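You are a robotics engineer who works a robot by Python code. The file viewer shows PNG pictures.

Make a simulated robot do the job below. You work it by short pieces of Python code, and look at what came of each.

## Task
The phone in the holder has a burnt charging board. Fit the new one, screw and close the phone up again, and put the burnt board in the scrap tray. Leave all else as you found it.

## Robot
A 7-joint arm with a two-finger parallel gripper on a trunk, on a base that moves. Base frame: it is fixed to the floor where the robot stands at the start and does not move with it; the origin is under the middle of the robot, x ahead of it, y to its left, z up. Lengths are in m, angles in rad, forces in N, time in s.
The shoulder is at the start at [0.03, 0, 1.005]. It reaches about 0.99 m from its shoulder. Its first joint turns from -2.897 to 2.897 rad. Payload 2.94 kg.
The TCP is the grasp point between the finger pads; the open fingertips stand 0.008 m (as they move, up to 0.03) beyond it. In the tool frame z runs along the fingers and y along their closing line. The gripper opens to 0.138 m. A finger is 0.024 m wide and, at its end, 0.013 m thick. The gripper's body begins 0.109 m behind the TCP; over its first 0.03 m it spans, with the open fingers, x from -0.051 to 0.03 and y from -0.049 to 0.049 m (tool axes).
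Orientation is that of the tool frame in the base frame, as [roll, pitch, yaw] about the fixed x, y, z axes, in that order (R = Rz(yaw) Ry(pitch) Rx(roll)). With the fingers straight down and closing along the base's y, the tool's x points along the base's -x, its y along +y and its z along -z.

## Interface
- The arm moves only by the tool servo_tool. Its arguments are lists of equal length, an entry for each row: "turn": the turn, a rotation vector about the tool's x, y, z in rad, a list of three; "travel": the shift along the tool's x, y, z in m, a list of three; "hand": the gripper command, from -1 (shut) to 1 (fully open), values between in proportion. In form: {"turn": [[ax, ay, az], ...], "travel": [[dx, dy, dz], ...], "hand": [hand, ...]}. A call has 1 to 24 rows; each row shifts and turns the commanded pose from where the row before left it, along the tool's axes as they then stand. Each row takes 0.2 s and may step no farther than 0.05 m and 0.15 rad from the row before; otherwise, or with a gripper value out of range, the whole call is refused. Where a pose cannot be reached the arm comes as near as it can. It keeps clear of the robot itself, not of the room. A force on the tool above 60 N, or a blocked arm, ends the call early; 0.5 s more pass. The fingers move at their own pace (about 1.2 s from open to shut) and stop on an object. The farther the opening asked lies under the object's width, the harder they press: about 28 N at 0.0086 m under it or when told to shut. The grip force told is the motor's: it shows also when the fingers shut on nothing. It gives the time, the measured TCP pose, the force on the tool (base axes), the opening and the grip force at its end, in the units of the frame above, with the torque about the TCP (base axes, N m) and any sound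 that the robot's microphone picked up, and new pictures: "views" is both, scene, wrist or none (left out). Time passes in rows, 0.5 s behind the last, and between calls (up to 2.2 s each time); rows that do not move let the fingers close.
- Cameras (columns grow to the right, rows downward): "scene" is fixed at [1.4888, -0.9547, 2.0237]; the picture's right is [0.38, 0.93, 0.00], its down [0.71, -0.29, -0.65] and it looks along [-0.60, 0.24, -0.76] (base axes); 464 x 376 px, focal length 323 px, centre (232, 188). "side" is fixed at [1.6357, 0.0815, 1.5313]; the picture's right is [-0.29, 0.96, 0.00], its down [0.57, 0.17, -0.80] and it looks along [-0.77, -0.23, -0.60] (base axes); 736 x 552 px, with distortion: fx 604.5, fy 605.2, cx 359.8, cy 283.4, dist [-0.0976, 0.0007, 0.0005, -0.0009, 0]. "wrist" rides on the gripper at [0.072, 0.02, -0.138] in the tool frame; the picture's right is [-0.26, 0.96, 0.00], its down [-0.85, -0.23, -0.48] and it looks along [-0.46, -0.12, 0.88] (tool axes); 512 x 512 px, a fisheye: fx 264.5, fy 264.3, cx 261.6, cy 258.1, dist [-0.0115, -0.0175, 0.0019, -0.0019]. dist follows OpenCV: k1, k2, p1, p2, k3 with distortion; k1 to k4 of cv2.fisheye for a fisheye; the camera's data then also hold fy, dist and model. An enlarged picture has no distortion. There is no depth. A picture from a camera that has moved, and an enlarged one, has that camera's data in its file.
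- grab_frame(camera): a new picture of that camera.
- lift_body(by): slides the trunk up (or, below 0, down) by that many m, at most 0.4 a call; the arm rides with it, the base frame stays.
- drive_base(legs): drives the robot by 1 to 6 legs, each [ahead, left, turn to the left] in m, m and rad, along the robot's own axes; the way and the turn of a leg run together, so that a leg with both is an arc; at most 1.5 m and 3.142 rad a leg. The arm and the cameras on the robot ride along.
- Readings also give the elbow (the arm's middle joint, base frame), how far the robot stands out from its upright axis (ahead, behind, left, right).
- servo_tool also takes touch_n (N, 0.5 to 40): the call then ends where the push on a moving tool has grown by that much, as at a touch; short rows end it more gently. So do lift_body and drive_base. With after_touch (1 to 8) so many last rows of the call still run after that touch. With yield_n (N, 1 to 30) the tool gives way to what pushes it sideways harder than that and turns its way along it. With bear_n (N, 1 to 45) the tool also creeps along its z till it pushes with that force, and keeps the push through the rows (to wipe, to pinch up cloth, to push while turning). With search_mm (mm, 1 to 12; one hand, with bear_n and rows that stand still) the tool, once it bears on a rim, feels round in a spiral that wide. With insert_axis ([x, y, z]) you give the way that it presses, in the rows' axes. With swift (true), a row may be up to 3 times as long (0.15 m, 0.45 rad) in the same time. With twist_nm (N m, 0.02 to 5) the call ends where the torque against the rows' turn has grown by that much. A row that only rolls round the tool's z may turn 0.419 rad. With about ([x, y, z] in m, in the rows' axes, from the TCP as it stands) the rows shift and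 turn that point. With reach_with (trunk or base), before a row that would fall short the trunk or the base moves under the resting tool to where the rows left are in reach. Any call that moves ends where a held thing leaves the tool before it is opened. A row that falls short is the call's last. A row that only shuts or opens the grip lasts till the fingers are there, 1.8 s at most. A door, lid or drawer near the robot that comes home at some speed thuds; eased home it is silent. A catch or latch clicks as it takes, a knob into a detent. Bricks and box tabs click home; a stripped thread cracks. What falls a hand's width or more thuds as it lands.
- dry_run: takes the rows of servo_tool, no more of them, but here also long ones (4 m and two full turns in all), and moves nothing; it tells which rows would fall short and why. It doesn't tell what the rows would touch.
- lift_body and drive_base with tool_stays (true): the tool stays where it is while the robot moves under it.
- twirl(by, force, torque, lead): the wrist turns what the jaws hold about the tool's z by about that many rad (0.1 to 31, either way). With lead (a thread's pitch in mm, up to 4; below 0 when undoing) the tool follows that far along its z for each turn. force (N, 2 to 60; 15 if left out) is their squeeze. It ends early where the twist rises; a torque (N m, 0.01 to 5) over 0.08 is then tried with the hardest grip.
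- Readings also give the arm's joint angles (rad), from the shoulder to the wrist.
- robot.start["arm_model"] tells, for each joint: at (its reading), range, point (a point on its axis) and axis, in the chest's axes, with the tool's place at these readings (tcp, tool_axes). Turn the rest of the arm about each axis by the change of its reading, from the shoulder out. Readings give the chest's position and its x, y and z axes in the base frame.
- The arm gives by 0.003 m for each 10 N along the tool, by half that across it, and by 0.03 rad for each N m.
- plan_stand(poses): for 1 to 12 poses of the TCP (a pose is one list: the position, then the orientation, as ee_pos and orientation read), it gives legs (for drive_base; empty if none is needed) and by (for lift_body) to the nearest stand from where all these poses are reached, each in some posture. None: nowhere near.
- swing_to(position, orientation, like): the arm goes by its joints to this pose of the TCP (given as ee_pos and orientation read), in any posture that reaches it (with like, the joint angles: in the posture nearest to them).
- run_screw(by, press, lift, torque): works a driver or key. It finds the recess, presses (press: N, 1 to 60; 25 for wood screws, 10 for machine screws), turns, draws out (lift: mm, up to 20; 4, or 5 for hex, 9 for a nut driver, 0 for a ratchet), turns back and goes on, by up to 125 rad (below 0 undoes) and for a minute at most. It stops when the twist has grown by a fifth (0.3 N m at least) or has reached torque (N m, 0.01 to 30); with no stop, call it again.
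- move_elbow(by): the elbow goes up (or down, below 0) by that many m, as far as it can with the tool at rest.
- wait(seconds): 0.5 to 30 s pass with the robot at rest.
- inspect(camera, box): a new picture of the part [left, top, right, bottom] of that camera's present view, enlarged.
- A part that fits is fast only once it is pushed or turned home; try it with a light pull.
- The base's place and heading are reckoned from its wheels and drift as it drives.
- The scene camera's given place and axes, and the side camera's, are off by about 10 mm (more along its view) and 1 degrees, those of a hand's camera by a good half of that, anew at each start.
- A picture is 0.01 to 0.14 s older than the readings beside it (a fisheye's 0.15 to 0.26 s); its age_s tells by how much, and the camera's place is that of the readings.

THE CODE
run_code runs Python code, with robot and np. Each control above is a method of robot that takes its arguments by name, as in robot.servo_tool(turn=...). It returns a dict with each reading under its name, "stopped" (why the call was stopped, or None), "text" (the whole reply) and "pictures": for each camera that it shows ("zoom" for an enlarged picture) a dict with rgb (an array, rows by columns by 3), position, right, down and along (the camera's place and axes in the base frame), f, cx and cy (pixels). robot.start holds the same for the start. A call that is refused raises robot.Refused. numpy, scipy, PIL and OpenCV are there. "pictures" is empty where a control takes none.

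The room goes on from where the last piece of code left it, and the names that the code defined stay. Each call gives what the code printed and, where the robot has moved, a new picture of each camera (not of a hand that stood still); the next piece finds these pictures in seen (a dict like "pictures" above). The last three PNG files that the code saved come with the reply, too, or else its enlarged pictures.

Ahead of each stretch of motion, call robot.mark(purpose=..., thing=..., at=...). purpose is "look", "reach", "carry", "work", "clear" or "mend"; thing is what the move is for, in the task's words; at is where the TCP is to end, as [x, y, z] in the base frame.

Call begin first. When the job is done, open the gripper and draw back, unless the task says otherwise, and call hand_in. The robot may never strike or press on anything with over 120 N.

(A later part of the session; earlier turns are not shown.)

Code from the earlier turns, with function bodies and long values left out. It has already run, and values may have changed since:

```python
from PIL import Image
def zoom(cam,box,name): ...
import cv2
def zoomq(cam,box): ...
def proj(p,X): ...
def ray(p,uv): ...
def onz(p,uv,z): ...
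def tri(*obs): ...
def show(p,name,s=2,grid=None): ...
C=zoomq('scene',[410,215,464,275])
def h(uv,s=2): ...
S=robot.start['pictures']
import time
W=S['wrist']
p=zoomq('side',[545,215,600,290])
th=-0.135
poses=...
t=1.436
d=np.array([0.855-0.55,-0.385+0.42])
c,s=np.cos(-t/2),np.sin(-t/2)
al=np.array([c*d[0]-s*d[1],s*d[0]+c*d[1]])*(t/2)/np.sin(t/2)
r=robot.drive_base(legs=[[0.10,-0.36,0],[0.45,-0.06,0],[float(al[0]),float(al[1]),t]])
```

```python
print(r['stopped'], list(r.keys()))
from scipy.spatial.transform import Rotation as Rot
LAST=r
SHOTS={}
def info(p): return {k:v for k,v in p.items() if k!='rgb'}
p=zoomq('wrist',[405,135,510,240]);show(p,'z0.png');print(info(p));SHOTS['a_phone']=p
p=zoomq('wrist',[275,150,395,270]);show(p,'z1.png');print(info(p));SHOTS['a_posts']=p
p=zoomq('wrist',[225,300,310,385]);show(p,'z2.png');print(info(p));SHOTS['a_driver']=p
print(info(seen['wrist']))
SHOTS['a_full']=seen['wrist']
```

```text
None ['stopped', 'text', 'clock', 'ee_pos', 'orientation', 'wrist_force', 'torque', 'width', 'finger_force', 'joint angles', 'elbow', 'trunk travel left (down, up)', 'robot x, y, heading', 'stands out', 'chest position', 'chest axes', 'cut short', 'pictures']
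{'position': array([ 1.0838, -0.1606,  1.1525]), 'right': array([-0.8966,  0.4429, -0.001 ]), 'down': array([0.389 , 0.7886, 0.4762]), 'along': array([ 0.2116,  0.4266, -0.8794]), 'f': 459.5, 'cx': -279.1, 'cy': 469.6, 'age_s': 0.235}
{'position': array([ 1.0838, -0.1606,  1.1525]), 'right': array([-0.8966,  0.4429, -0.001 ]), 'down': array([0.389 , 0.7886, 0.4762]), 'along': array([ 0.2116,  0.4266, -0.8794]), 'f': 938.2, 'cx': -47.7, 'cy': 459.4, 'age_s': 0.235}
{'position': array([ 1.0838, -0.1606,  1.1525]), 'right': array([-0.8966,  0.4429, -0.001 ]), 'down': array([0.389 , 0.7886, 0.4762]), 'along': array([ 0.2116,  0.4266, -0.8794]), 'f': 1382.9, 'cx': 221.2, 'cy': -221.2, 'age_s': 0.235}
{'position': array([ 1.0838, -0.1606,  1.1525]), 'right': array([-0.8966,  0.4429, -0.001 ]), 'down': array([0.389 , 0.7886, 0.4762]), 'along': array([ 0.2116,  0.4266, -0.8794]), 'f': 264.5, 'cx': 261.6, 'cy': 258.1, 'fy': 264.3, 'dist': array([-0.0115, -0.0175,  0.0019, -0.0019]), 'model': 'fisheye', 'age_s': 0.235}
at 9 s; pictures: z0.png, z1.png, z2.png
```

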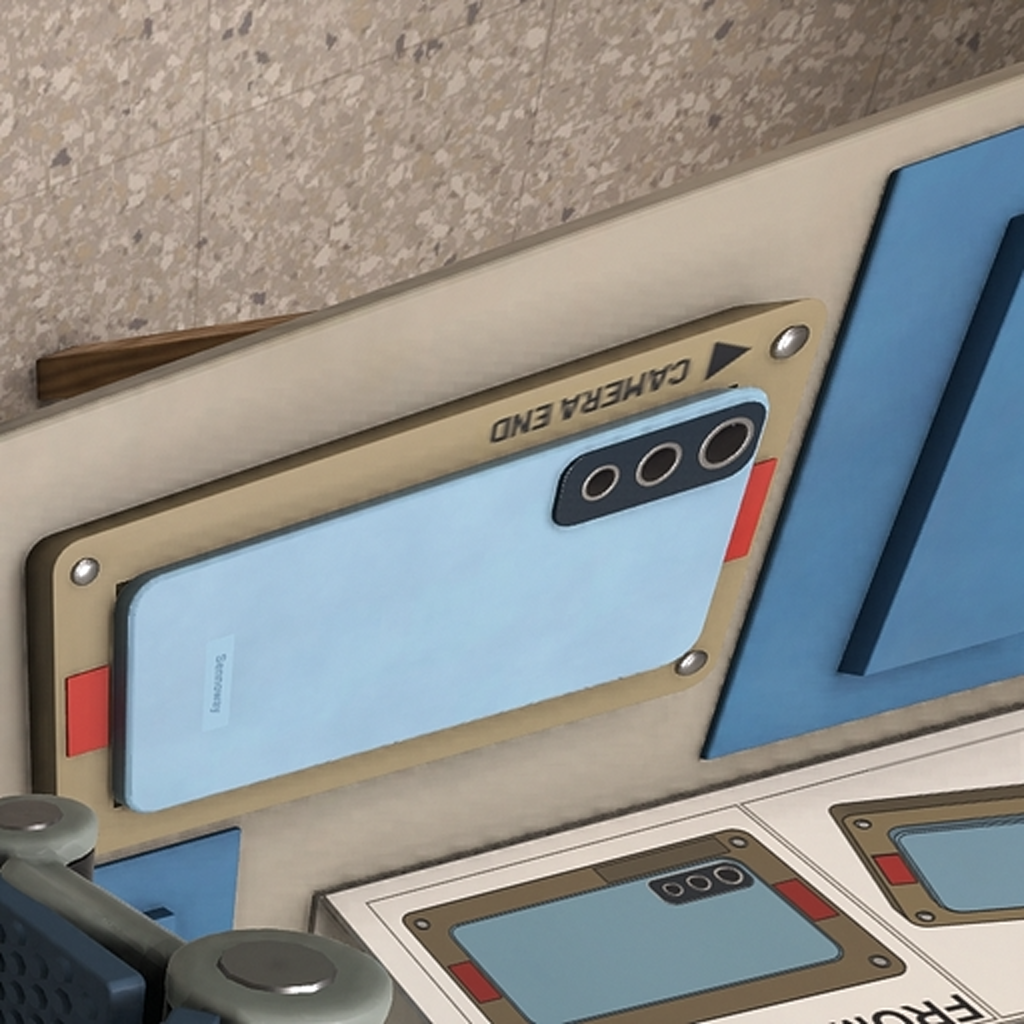

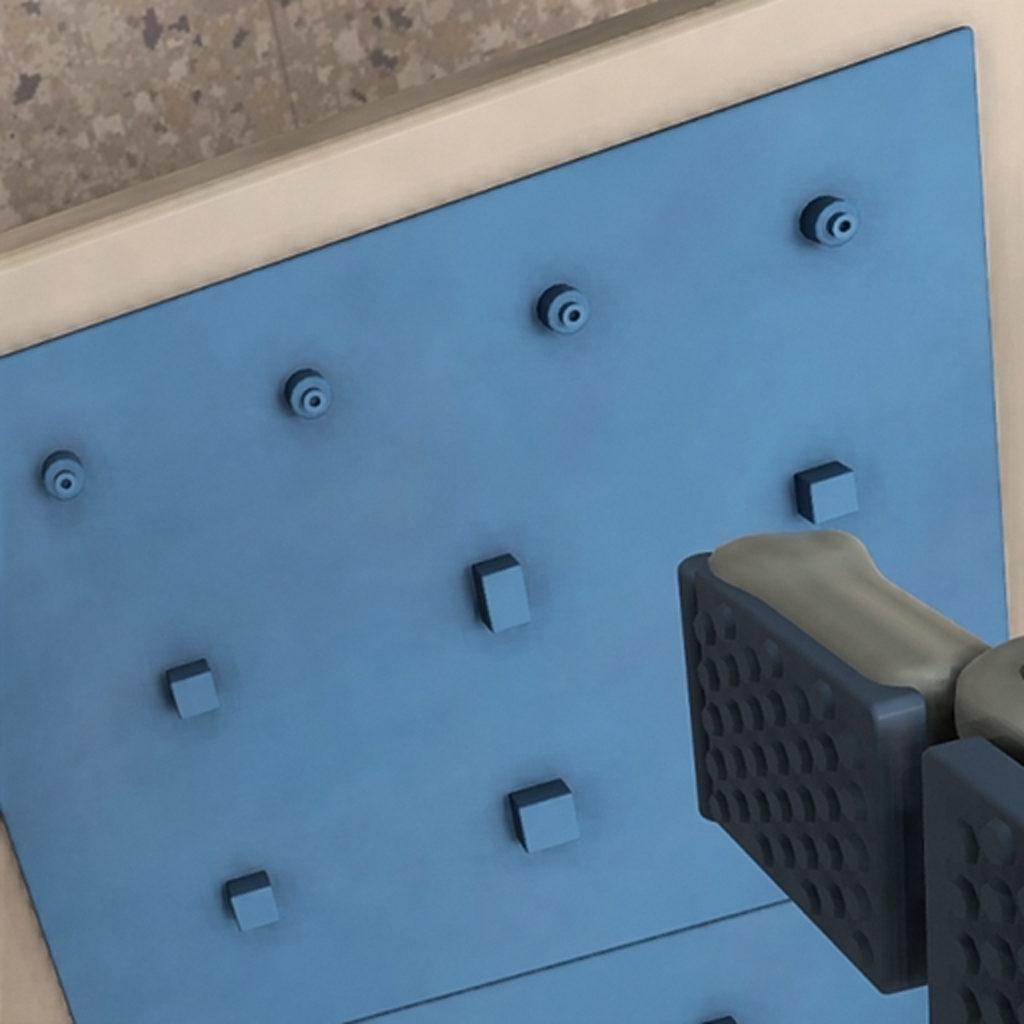

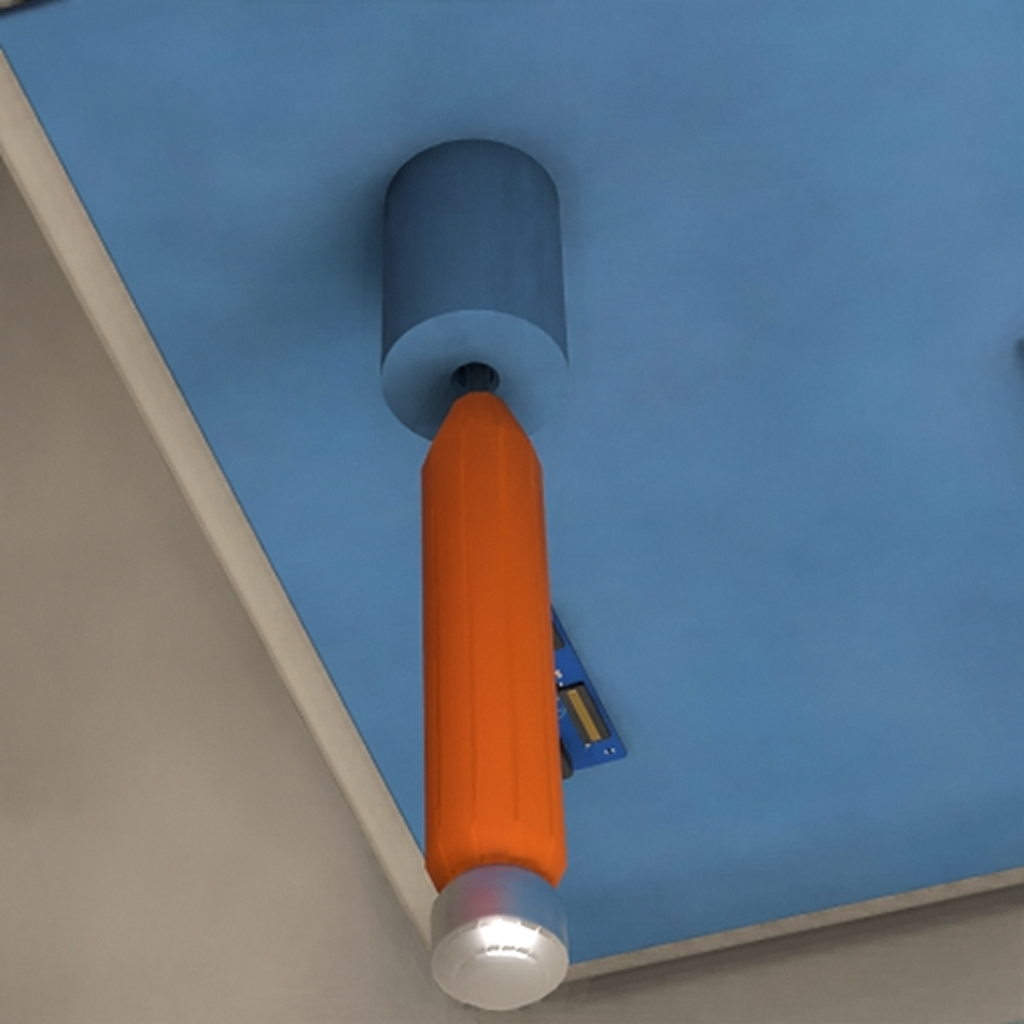

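```python
def Rof(rd): return Rot.from_euler('xyz',rd['orientation']).as_matrix()
VIEWS={}
def capture(name,cam,region,step=72,pad=6,rd=None):
    tiles=[]
    x0,y0,x1,y1=region
    nx=max(1,int(np.ceil((x1-x0)/step)));ny=max(1,int(np.ceil((y1-y0)/step)))
    Wd,Ht={'wrist':(512,512),'side':(736,552),'scene':(464,376)}[cam]
    for i in range(nx):
        for j in range(ny):
            b=[max(0,x0+(x1-x0)*i/nx-pad),max(0,y0+(y1-y0)*j/ny-pad),min(Wd,x0+(x1-x0)*(i+1)/nx+pad),min(Ht,y0+(y1-y0)*(j+1)/ny+pad)]
            try: tiles.append(zoomq(cam,[int(round(v)) for v in b]))
            except robot.Refused as e: print('ref',b,e)
    t=tiles[0]
    Rc=np.c_[t['right'],t['down'],t['along']]
    U,_,Vt=np.linalg.svd(Rc);Rc=U@Vt
    if name in VIEWS: VIEWS[name]['tiles']+=tiles
    else:
        rd=rd or LAST
        VIEWS[name]=dict(cam=cam,tiles=tiles,Rc=Rc,pc=np.array(t['position']),rd={k:v for k,v in rd.items() if k!='pictures'})
    return VIEWS[name]
t0=time.time()
v=capture('A','wrist',[180,130,512,390])
print(time.time()-t0,len(v['tiles']),[round(t['f']) for t in v['tiles']])
v=capture('S0','side',[310,220,650,552],step=80)
print(time.time()-t0,len(v['tiles']),[round(t['f']) for t in v['tiles']])
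p=zoomq('side',[412,335,490,392]);show(p,'z0.png');print(p['f'])
p=zoomq('wrist',[405,160,445,235]);show(p,'z1.png');print(p['f'])
```

```text
13.412248373031616 20 [1400, 1614, 1609, 1379, 1465, 1651, 1649, 1446, 1303, 1478, 1471, 1281, 897, 1083, 1074, 884, 272, 697, 688, 275]
30.348779916763306 25 [4262, 4210, 4229, 4113, 4412, 4257, 4200, 4214, 4091, 4376, 4229, 4177, 4186, 4051, 4321, 4200, 4149, 4140, 3995, 4238, 4154, 4104, 4082, 3924, 4145]
5635.7
1326.7
at 9 s; pictures: z0.png, z1.png
```

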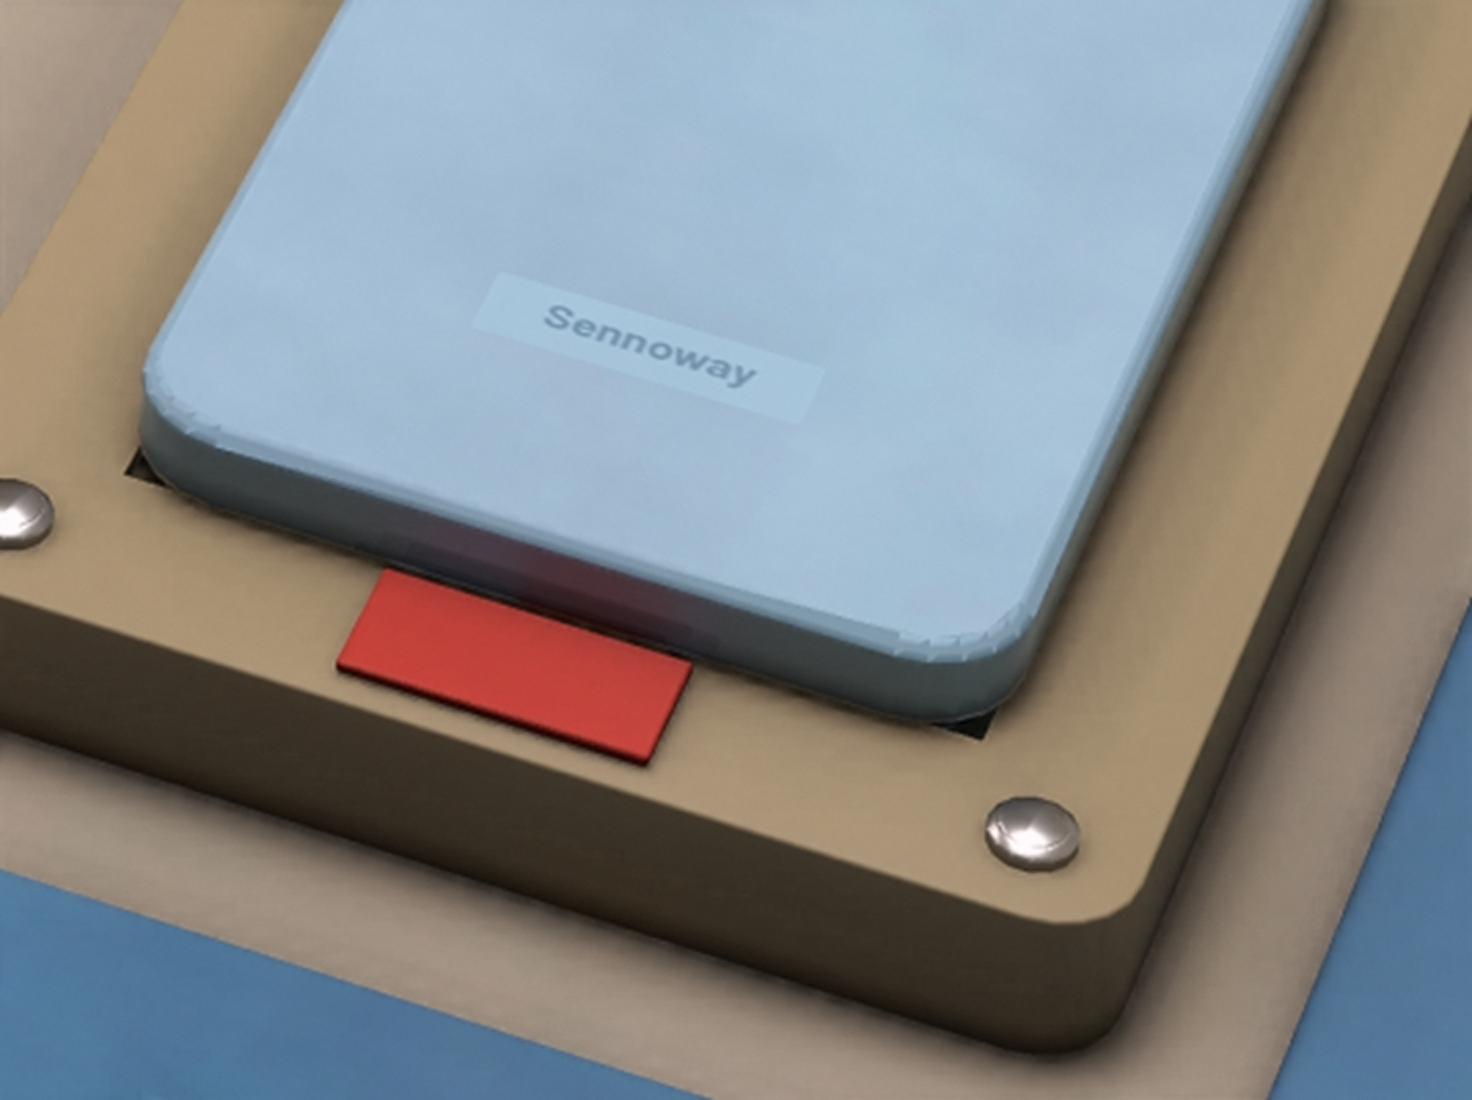

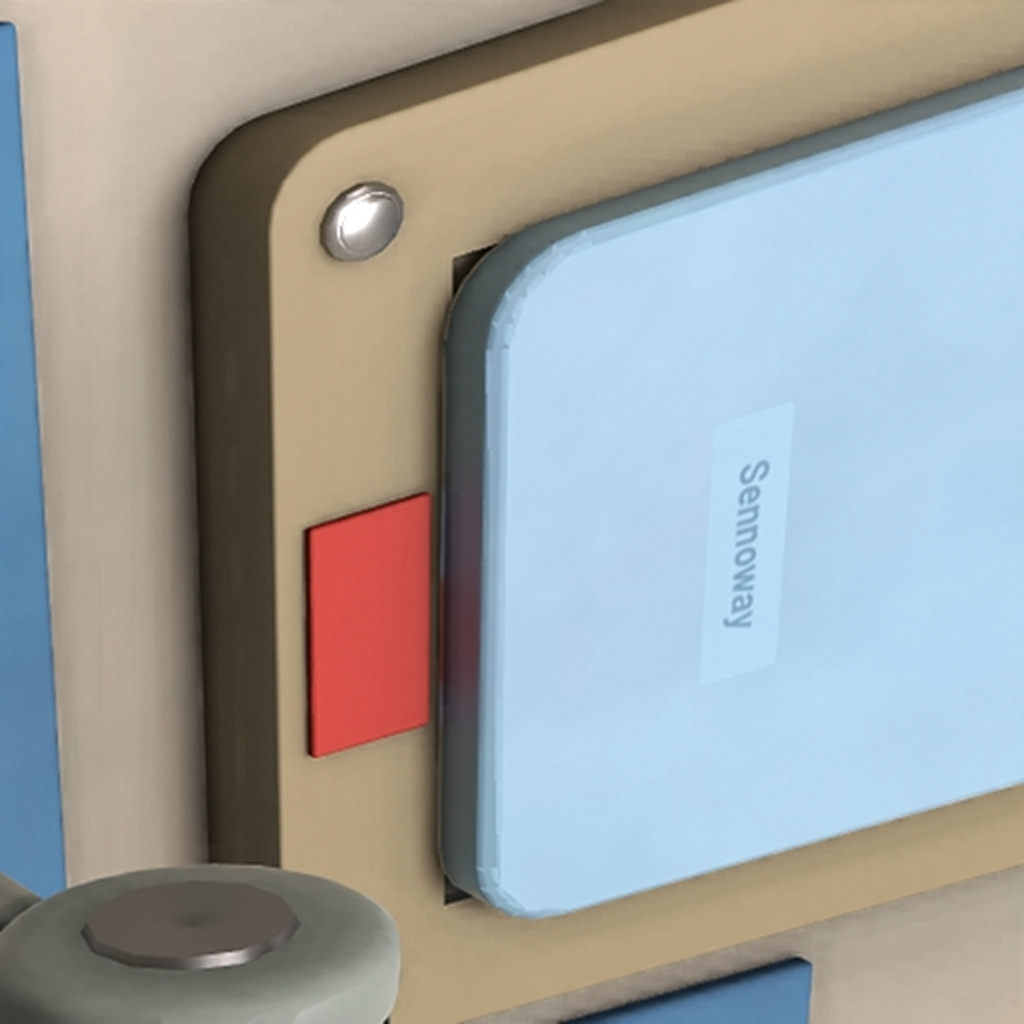

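```python
HE=np.zeros(6)   # wrist camera mount error (rotvec, shift) in camera axes
def campose(v):
    if isinstance(v,str): v=VIEWS[v]
    if 'Rt' in v: return v['Rt'],v['pt']
    if v['cam']=='wrist':
        return v['Rc']@Rot.from_rotvec(HE[:3]).as_matrix(), v['pc']+v['Rc']@HE[3:]
    return v['Rc'],v['pc']
def sample_n(v,a,b):
    # a,b normalised camera coords -> colours from the best tile
    if isinstance(v,str): v=VIEWS[v]
    out=np.zeros(a.shape+(3,),np.uint8);best=np.full(a.shape,-1.0)
    for t in v['tiles']:
        H,Wd=t['rgb'].shape[:2]
        u=(t['cx']+t['f']*a).astype(np.float32);w=(t['cy']+t['f']*b).astype(np.float32)
        m=np.minimum(np.minimum(u,Wd-1-u),np.minimum(w,H-1-w))
        sc=np.where(m>1,t['f']*(1+0.3*np.clip(m/(H/2),0,1)),-1)
        k=sc>best
        if k.any():
            im=cv2.remap(t['rgb'],u,w,cv2.INTER_CUBIC)
            out[k]=im[k];best[k]=sc[k]
    return out
def toN(v,X):
    R,p=campose(v);Y=(np.asarray(X,float)-p)@R
    return Y[...,:2]/np.maximum(Y[...,2:3],1e-6)
def rayN(v,n):
    R,p=campose(v);d=R@np.array([n[0],n[1],1.0]);return p,d/np.linalg.norm(d)
def N2z(v,n,z):
    p,d=rayN(v,n);return p+d*(z-p[2])/d[2]
TH=-0.135; ORG=np.array([0.81,0.015,0.0])
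def Bm(): return Rot.from_euler('z',TH).as_matrix()
def b2w(q): return np.asarray(q,float)@Bm().T+ORG
def w2b(X): return (np.asarray(X,float)-ORG)@Bm()
def ortho(v,u0,u1,v0,v1,z,res=0.0002):
    us=np.arange(u0,u1,res);vs=np.arange(v1,v0,-res)
    U,V=np.meshgrid(us,vs)
    n=toN(v,b2w(np.dstack([U,V,np.full(U.shape,z)])))
    return sample_n(v,n[...,0],n[...,1])
def grid(im,u0,v1,res,step=0.01,col=(255,255,0),lines=False):
    im=np.ascontiguousarray(im.copy());H,Wd=im.shape[:2]
    for k in range(int(np.ceil(u0/step)),int((u0+Wd*res)/step)+1):
        x=int(round((k*step-u0)/res));cv2.line(im,(x,0),(x,8),col,1);cv2.putText(im,'%g'%round(k*step*1000,1),(x-10,20),0,0.38,col,1)
        for j in range(int(np.ceil((v1-H*res)/step)),int(np.floor(v1/step))+1):
            y=int(round((v1-j*step)/res));cv2.drawMarker(im,(x,y),col,cv2.MARKER_CROSS,3 if not lines else 7,1)
    for j in range(int(np.ceil((v1-H*res)/step)),int(np.floor(v1/step))+1):
        y=int(round((v1-j*step)/res));cv2.line(im,(0,y),(8,y),col,1);cv2.putText(im,'%g'%round(j*step*1000,1),(10,y+4),0,0.38,col,1)
    return im
def og(v,u0,u1,v0,v1,z,res=0.0002,step=0.01,gain=1.0,gamma=1.0):
    im=ortho(v,u0,u1,v0,v1,z,res)
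    if gain!=1 or gamma!=1: im=np.clip(255*gain*(im/255.)**gamma,0,255).astype(np.uint8)
    return grid(im,u0,v1,res,step)
def save(im,name): Image.fromarray(im).save(name)
save(og('A',-0.25,0.47,-0.13,0.30,0.805,0.0005,0.05),'z0.png')
save(og('S0',-0.37,0.45,-0.13,0.32,0.805,0.0006,0.05),'z1.png')
```

```text
at 9 s; pictures: z0.png, z1.png
```

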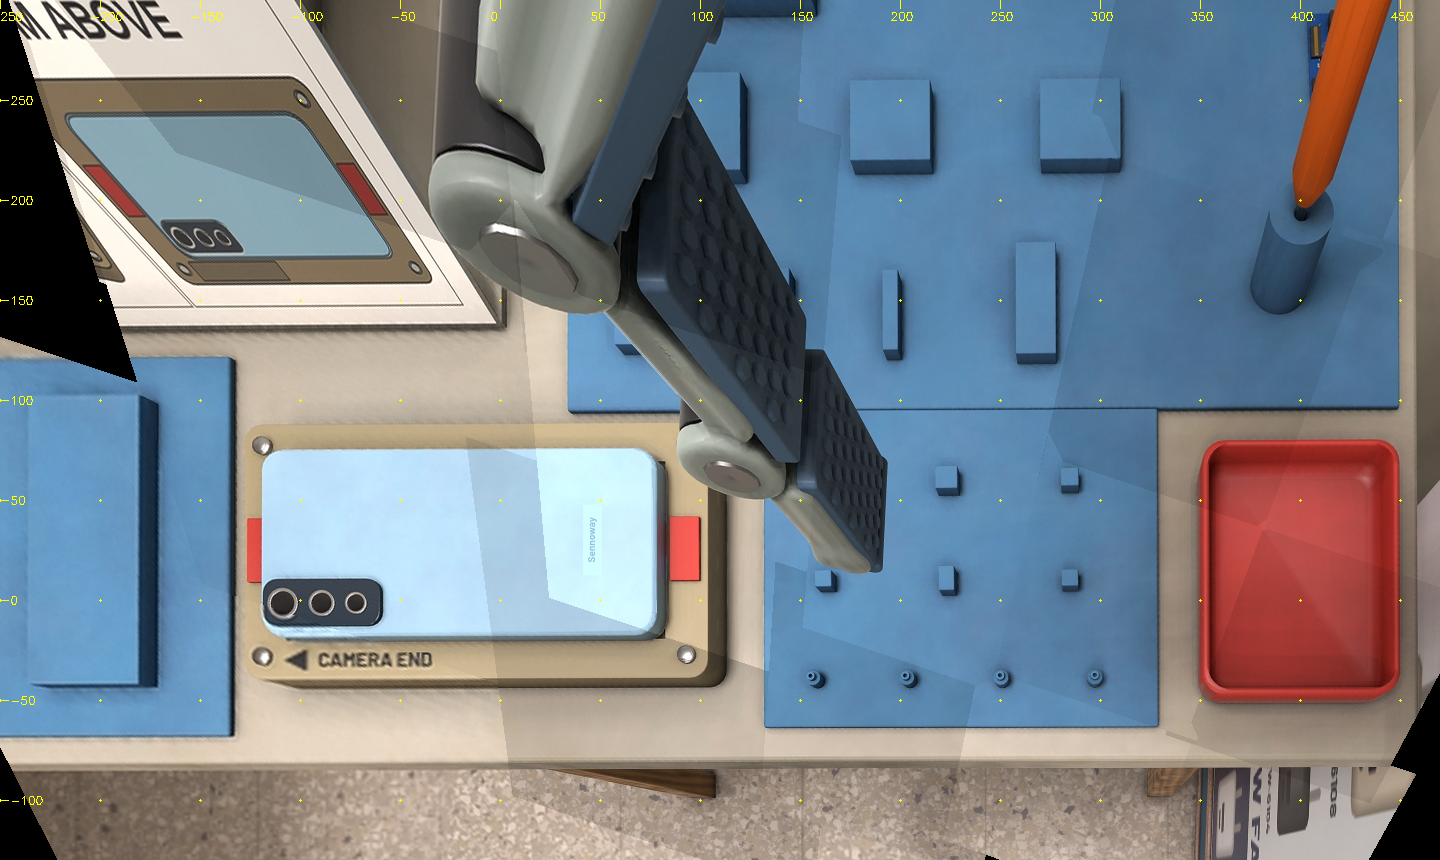

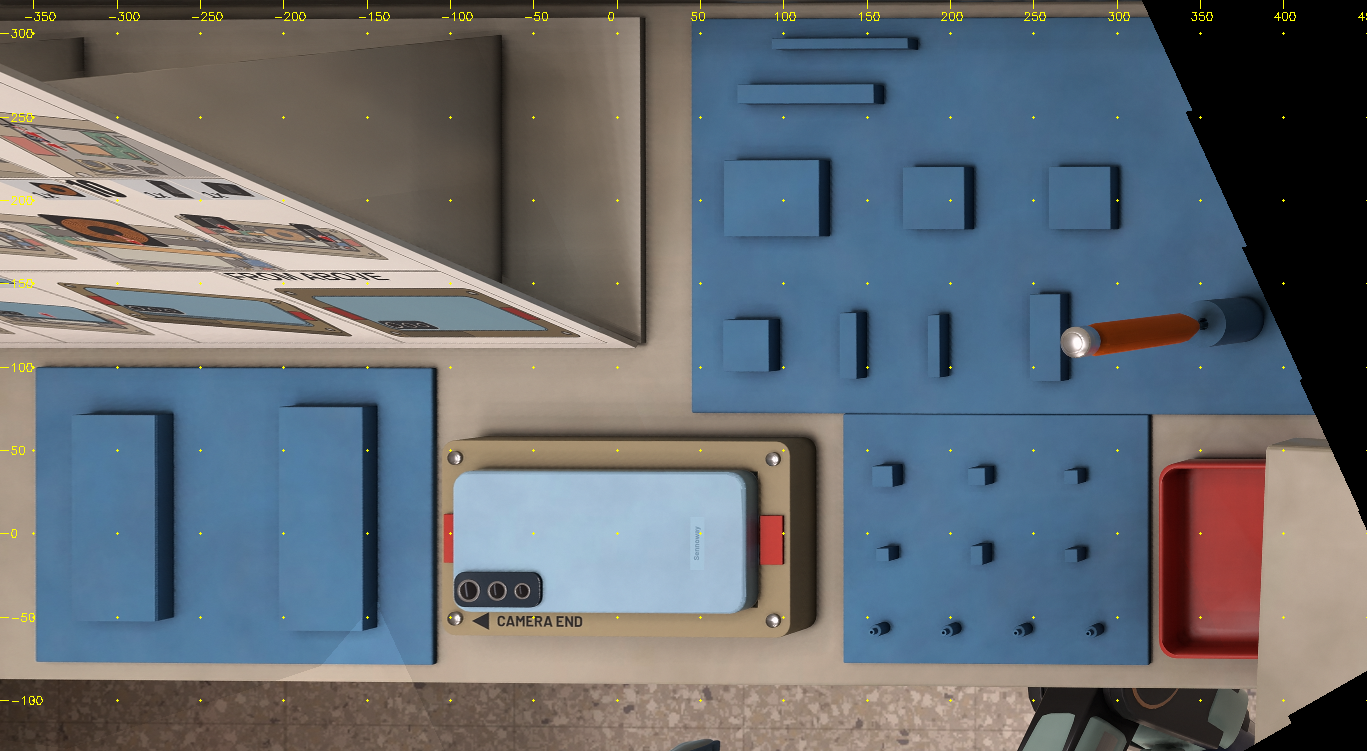

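```python
def Rpsi(psi): return Rot.from_euler('xyz',[np.pi,0,psi]).as_matrix()
def hand_of(w): return float(np.clip(w/0.138*2-1,-1,1))
CMD=dict(p=np.array(LAST['ee_pos']),R=Rof(LAST),h=1.0)
LOG=[]
def brief(r):
    print('t',r['clock'],'pos',r['ee_pos'],'b',np.round(w2b(r['ee_pos'])*1000,1),'ori',r['orientation'],'F',r['wrist_force'],'T',r['torque'],'w',r['width'],'ff',r['finger_force'],'stop',r['stopped'])
    std=['stopped','text','clock','ee_pos','orientation','wrist_force','torque','width','finger_force','joint angles','elbow','trunk travel left (down, up)','robot x, y, heading','stands out','chest position','chest axes','pictures']
    for k in r:
        if k not in std: print('   ',k,':',r[k])
def rows_for(wps,speed=0.04,wspeed=0.14,ease=True,blend=0.03,nmin=1):
    # wps: list of (p,R,h); returns list of poses along a rounded path
    P=[CMD['p']]+[np.array(w[0],float) for w in wps];Rs=[CMD['R']]+[w[1] for w in wps];Hs=[CMD['h']]+[w[2] for w in wps]
    L=[max(np.linalg.norm(P[i+1]-P[i])/speed,Rot.from_matrix(Rs[i].T@Rs[i+1]).magnitude()/wspeed,1e-6) for i in range(len(wps))]
    Sx=np.r_[0,np.cumsum(L)]
    def at(s):
        i=min(np.searchsorted(Sx,s,side='right')-1,len(L)-1);f=(s-Sx[i])/L[i]
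        p=P[i]+(P[i+1]-P[i])*f
        for k in range(1,len(P)-1):
            d0=np.linalg.norm(P[k]-P[k-1]);d1=np.linalg.norm(P[k+1]-P[k])
            if min(d0,d1)<1e-6: continue
            b=min(blend,0.45*d0,0.45*d1);s0=Sx[k]-L[k-1]*b/d0;s1=Sx[k]+L[k]*b/d1
            if s0<s<s1:
                t=0.5*(s-s0)/(Sx[k]-s0) if s<Sx[k] else 0.5+0.5*(s-Sx[k])/(s1-Sx[k])
                a=P[k]+(P[k-1]-P[k])*b/d0;c=P[k]+(P[k+1]-P[k])*b/d1
                p=(1-t)**2*a+2*t*(1-t)*P[k]+t*t*c
        R=Rs[i]@Rot.from_rotvec(Rot.from_matrix(Rs[i].T@Rs[i+1]).as_rotvec()*f).as_matrix()
        return p,R,Hs[i]+(Hs[i+1]-Hs[i])*f
    n=max(nmin,int(np.ceil(Sx[-1]+(1.5 if ease and Sx[-1]>1 else 0))))
    w=np.ones(n)
    if ease and n>=3:
        w[0]=0.5;w[-1]=0.3
        if n>=4: w[-2]=0.7
    ss=np.cumsum(w)/w.sum()*Sx[-1]
    return [at(s) for s in ss]
def torows(poses):
    p,R=CMD['p'],CMD['R'];T=[];U=[];Hh=[]
    for q,Q,hh in poses:
        T.append([float(x) for x in R.T@(q-p)]);U.append([float(x) for x in Rot.from_matrix(R.T@Q).as_rotvec()]);Hh.append(float(hh));p,R=q,Q
    return dict(turn=U,travel=T,hand=Hh)
def run(poses,quiet=False,**kw):
    global LAST
    for i in range(0,len(poses),24):
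        ch=poses[i:i+24]
        r=robot.servo_tool(**torows(ch),**kw);LAST=r
        if r['stopped'] or any(k in kw for k in('bear_n','yield_n')):
            CMD.update(p=np.array(r['ee_pos']),R=Rof(r),h=ch[-1][2])
        else: CMD.update(p=ch[-1][0],R=ch[-1][1],h=ch[-1][2])
        LOG.append(({k:v for k,v in r.items() if k!='pictures'},dict(CMD)))
        if r['stopped']: break
    if not quiet:
        brief(r);print('   meas-cmd mm',np.round((np.array(r['ee_pos'])-CMD['p'])@Bm()*1000,2),'mrad',np.round(Rot.from_matrix(Rof(r)@CMD['R'].T).as_rotvec()@Bm()*1000,1))
    return r
def dry(poses):
    print(robot.dry_run(**torows(poses[:24]))['text'])
PU,PV,MU,MV=[TH,TH+np.pi/2,TH+np.pi,TH-np.pi/2]
tgt=b2w([0.075,0.01,1.0])
ps=rows_for([(tgt,Rpsi(TH-1.0),0.8)])
print(len(ps));dry(ps)
robot.mark(purpose='reach',thing='back cover of the phone',at=[float(x) for x in b2w([0.01,0.005,0.875])])
r=run(ps)
```

```text
8
every row is in reach
t 11.4 pos [0.8847, 0.0147, 1.0005] b [  74.1    9.8 1000.5] ori [3.137, 0.002, -1.137] F [-0.2, 0.6, -0.1] T [0.02, 0.02, 0.0] w 0.1242 ff 0.1 stop None
    joints allow a turn about the tool's z of : [3.491, -2.443]
   meas-cmd mm [-0.94 -0.24  0.5 ] mrad [-0.8  4.9 -2. ]
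at 11 s; pictures: scene, wrist, side
```

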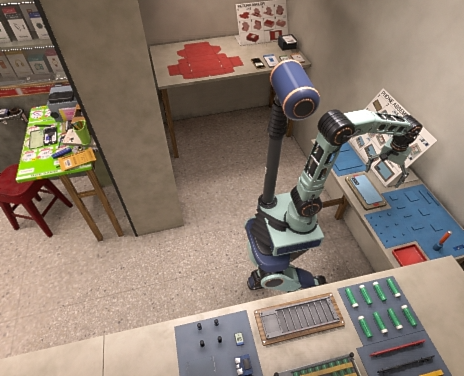

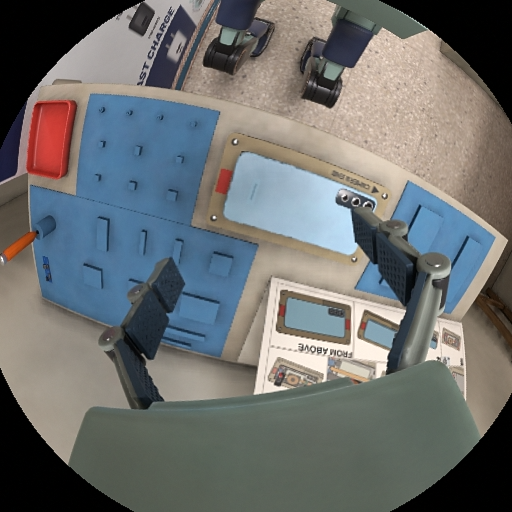

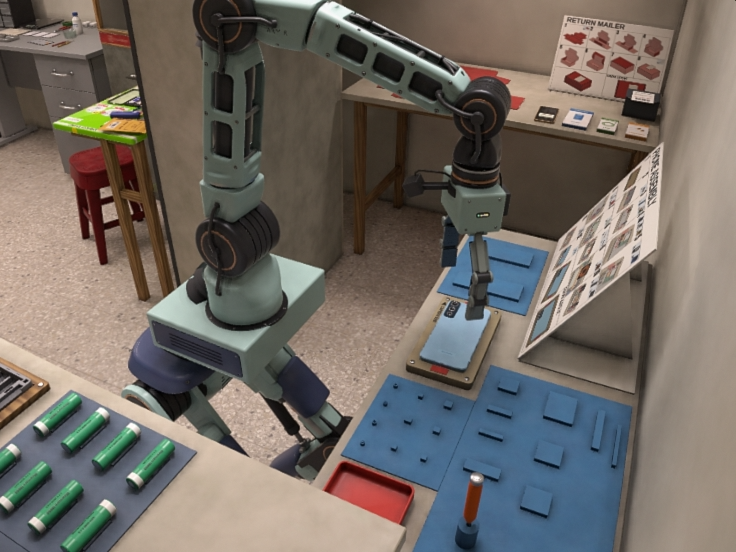

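```python
v=capture('B','wrist',[15,85,480,385],step=62)
print([round(t['f']) for t in v['tiles']])
save(og('B',-0.33,0.43,-0.10,0.33,0.835,0.0005,0.05),'z0.png')
save(og('A',-0.33,0.43,-0.10,0.33,0.835,0.0005,0.05),'z1.png')
```

```text
[318, 552, 714, 683, 276, 745, 998, 1181, 1145, 947, 1029, 1408, 1574, 1543, 1339, 1217, 1584, 1792, 1770, 1511, 1283, 1641, 1827, 1804, 1572, 1128, 1511, 1719, 1693, 1432, 905, 1207, 1385, 1352, 1154, 311, 769, 946, 911, 720]
at 11 s; pictures: z0.png, z1.png
```

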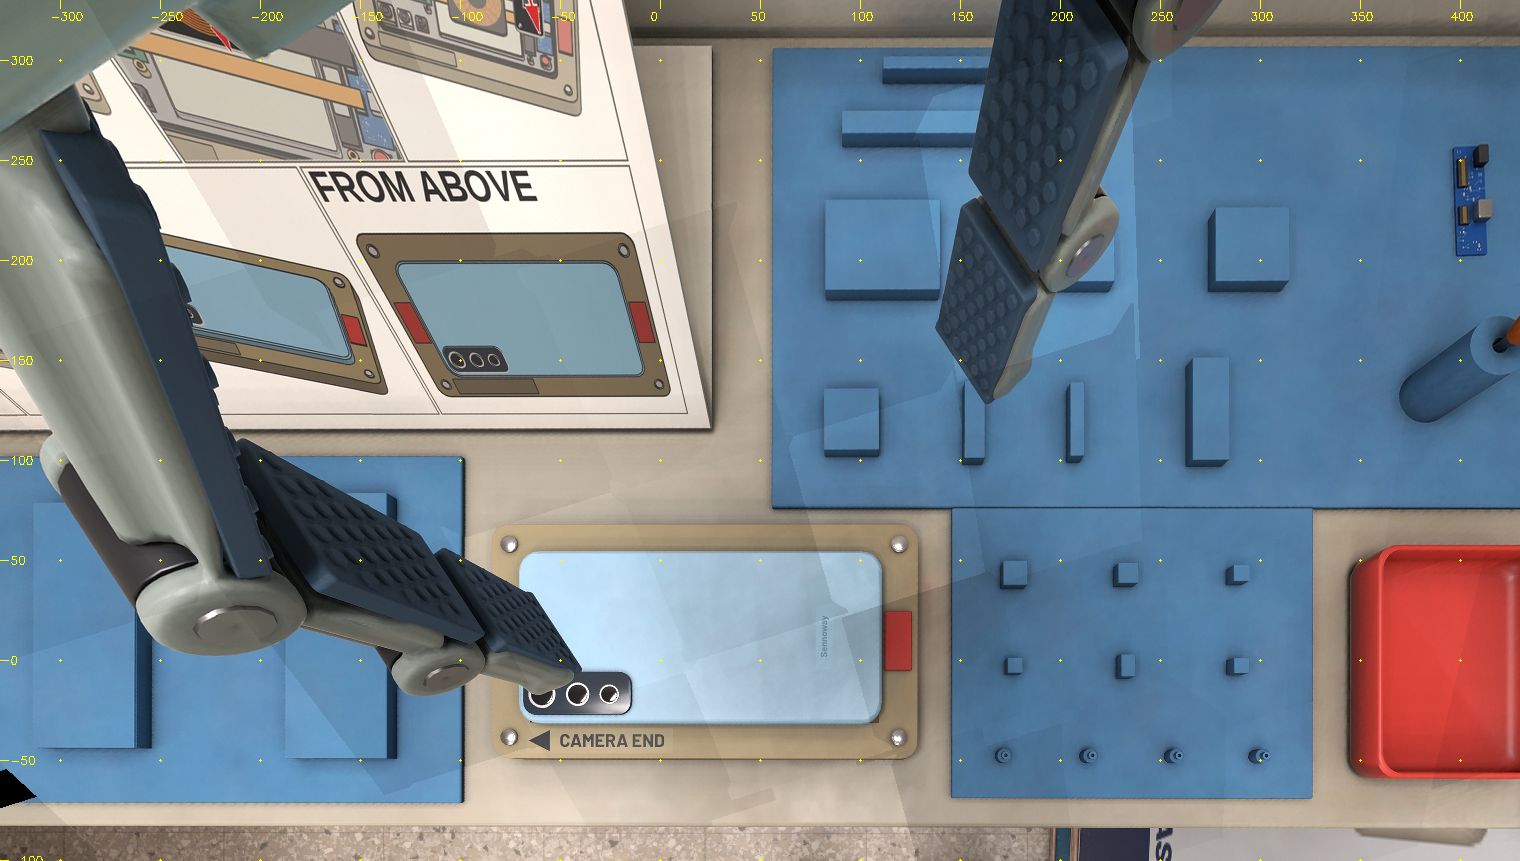

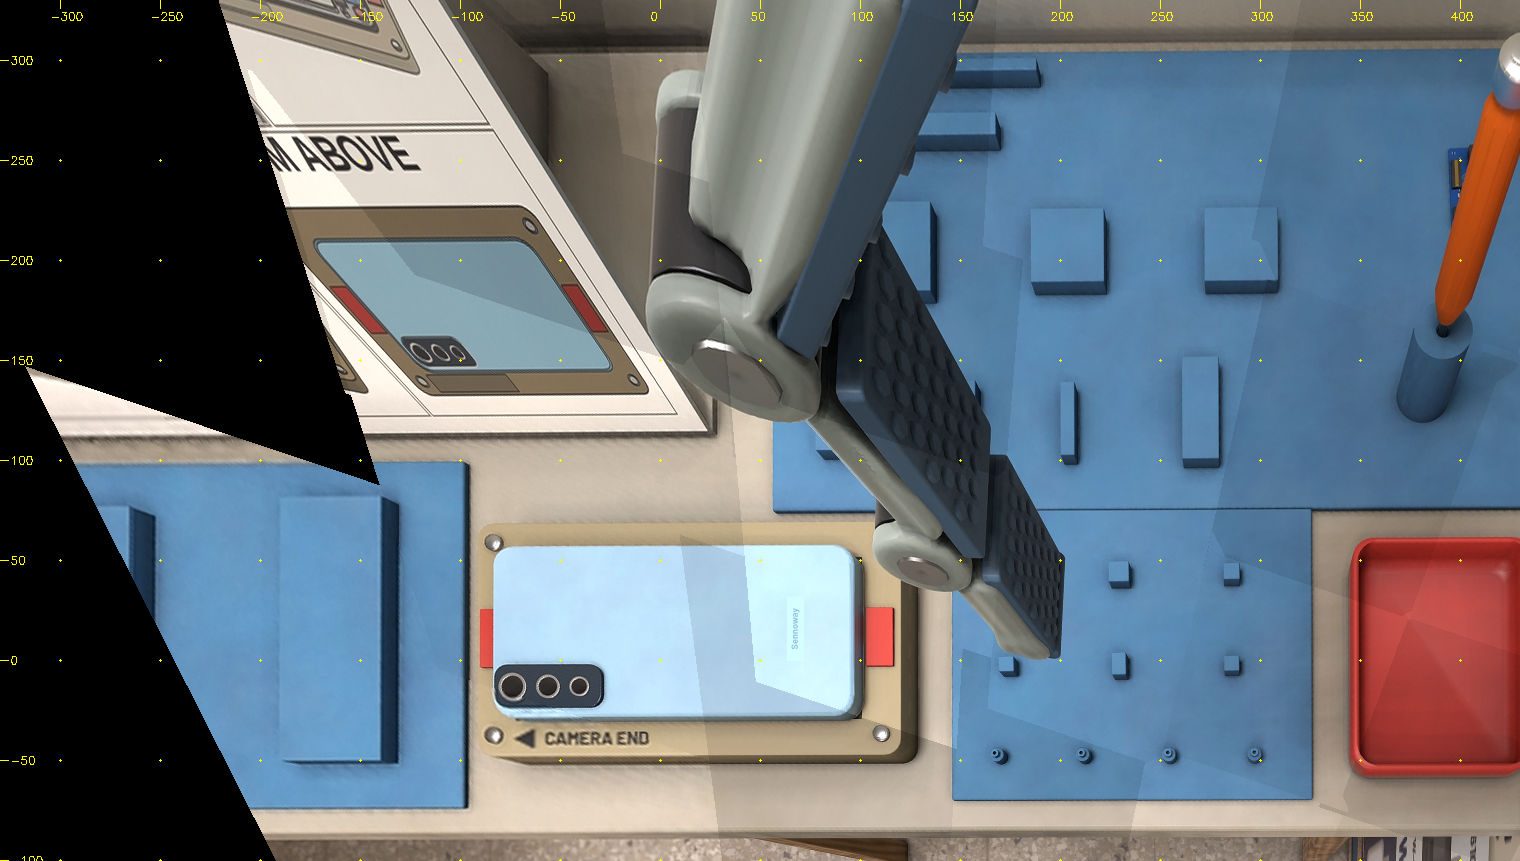

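```python
def triN(obs):
    A_=np.zeros((3,3));b_=np.zeros(3);rs=[]
    for v,n in obs:
        p,d=rayN(v,n);M=np.eye(3)-np.outer(d,d);A_+=M;b_+=M@p;rs.append((M,p))
    X=np.linalg.solve(A_,b_)
    return X,np.array([np.linalg.norm(M@(X-p)) for M,p in rs])
def px2n(v,xy,u0,v1,res,z): return toN(v,b2w([u0+xy[0]*res,v1-xy[1]*res,z]))
PTS={}
for n,b,a in [('p1',(623,250),(529,225)),('p2',(659,384),(633,380)),('p3',(447,384),(421,381)),('tri',(529,740),(514,738)),('tab',(911,612),(893,607)),('senno',(824,636),(795,629)),('lens3',(609,693),(579,686)),('post1',(1003,756),(996,753)),('post4',(1265,756),(1254,753)),('matc',(951,798),(953,800)),('matc2',(1312,798),(1312,799)),('ped',(1229,358),(1219,357)),('pedL',(386,493),(381,496)),('hole',(1500,345),(1442,330))]:
    X,e=triN([('B',px2n('B',b,-0.33,0.33,0.0005,0.835)),('A',px2n('A',a,-0.33,0.33,0.0005,0.835))]);PTS[n]=X
    print(n,np.round(w2b(X)*1000,1),np.round(e*1000,2))
save(og('B',-0.085,0.135,-0.055,0.07,0.846,0.00015,0.01),'z0.png')
```

```text
p1 [  5.5 148.4 897.9] [0.76 0.76]
p2 [  5.9 123.6 855.1] [0.92 0.92]
p3 [-92.4 122.7 855.9] [1.21 1.21]
tri [-60.  -41.6 845.9] [0.84 0.84]
tab [124.1  19.8 848.5] [0.28 0.28]
senno [ 82.8   6.  856.3] [0.72 0.72]
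lens3 [-16.9 -20.8 857.1] [0.92 0.92]
post1 [170.2 -48.2 840.5] [0.1 0.1]
post4 [297.  -48.6 843. ] [0.2 0.2]
matc [145.7 -69.3 833.1] [0.3 0.3]
matc2 [326.1 -69.2 834.7] [0.23 0.23]
ped [279.9 145.6 842. ] [0.37 0.37]
pedL [-134.2   80.5  838.8] [1.1 1.1]
hole [379.8 129.9 872.4] [0.33 0.33]
at 11 s; pictures: z0.png
```

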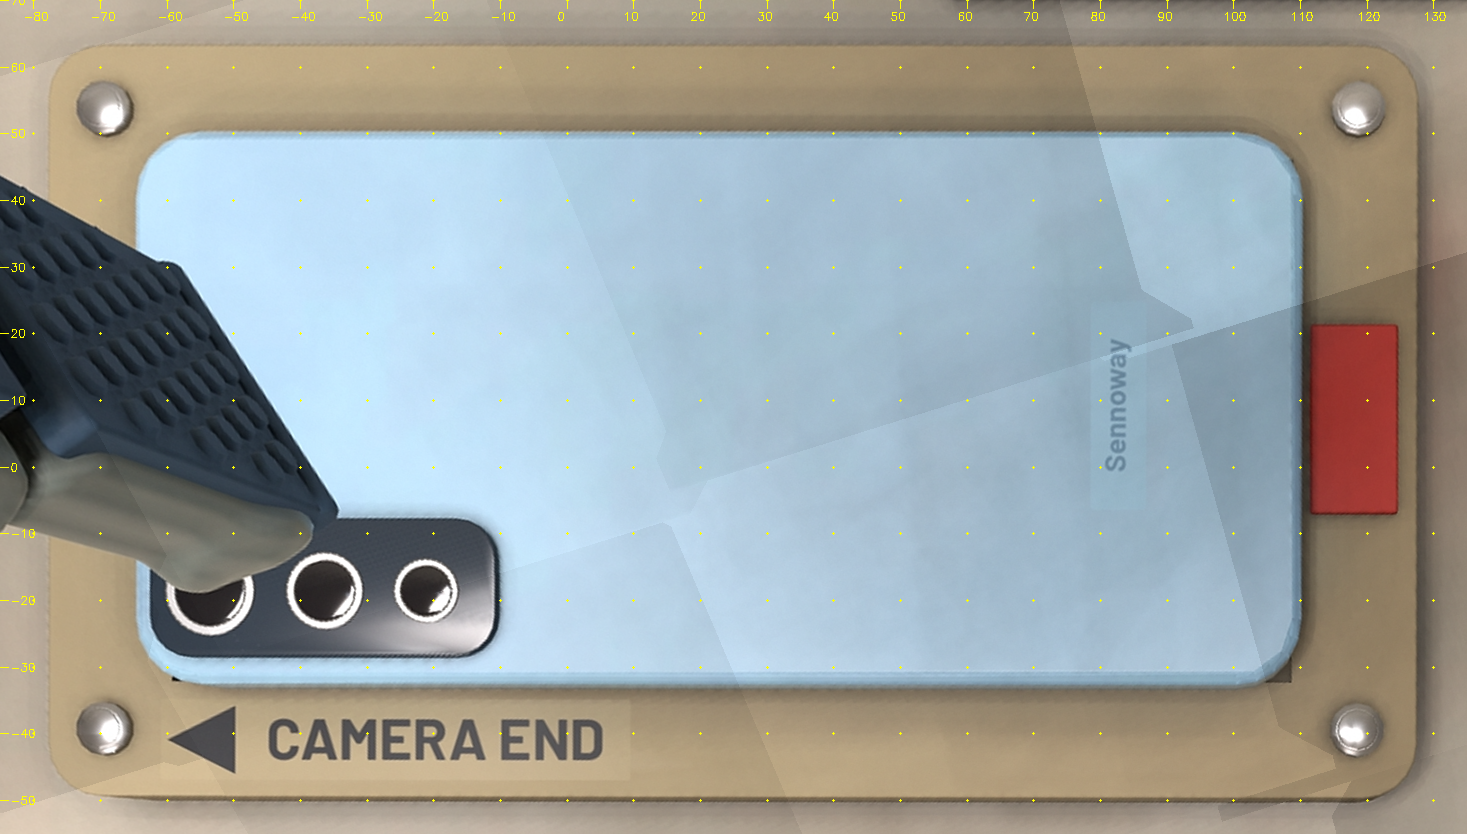

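```python
ps=rows_for([(b2w([0.022,0.007,0.905]),Rpsi(PU),hand_of(0.096))])
print(len(ps))
r=run(ps)
v=capture('C','wrist',[40,40,470,385],step=66)
v=capture('S_C','side',[405,200,520,390],step=70)
save(og('C',-0.12,0.19,-0.09,0.13,0.847,0.00022,0.01),'z0.png')
p=zoomq('side',[405,255,520,390]);show(p,'z1.png')
```

```text
9
t 13.6 pos [0.8318, 0.0177, 0.9055] b [ 21.2   5.6 905.5] ori [-3.139, 0.004, -0.133] F [-0.2, -0.4, 0.3] T [0.0, 0.0, 0.03] w 0.0965 ff 0.1 stop None
    joints allow a turn about the tool's z of : [4.363, -1.745]
   meas-cmd mm [-0.76 -1.39  0.5 ] mrad [2.6 4.  2. ]
at 14 s; pictures: scene, wrist, side, z0.png, z1.png
```

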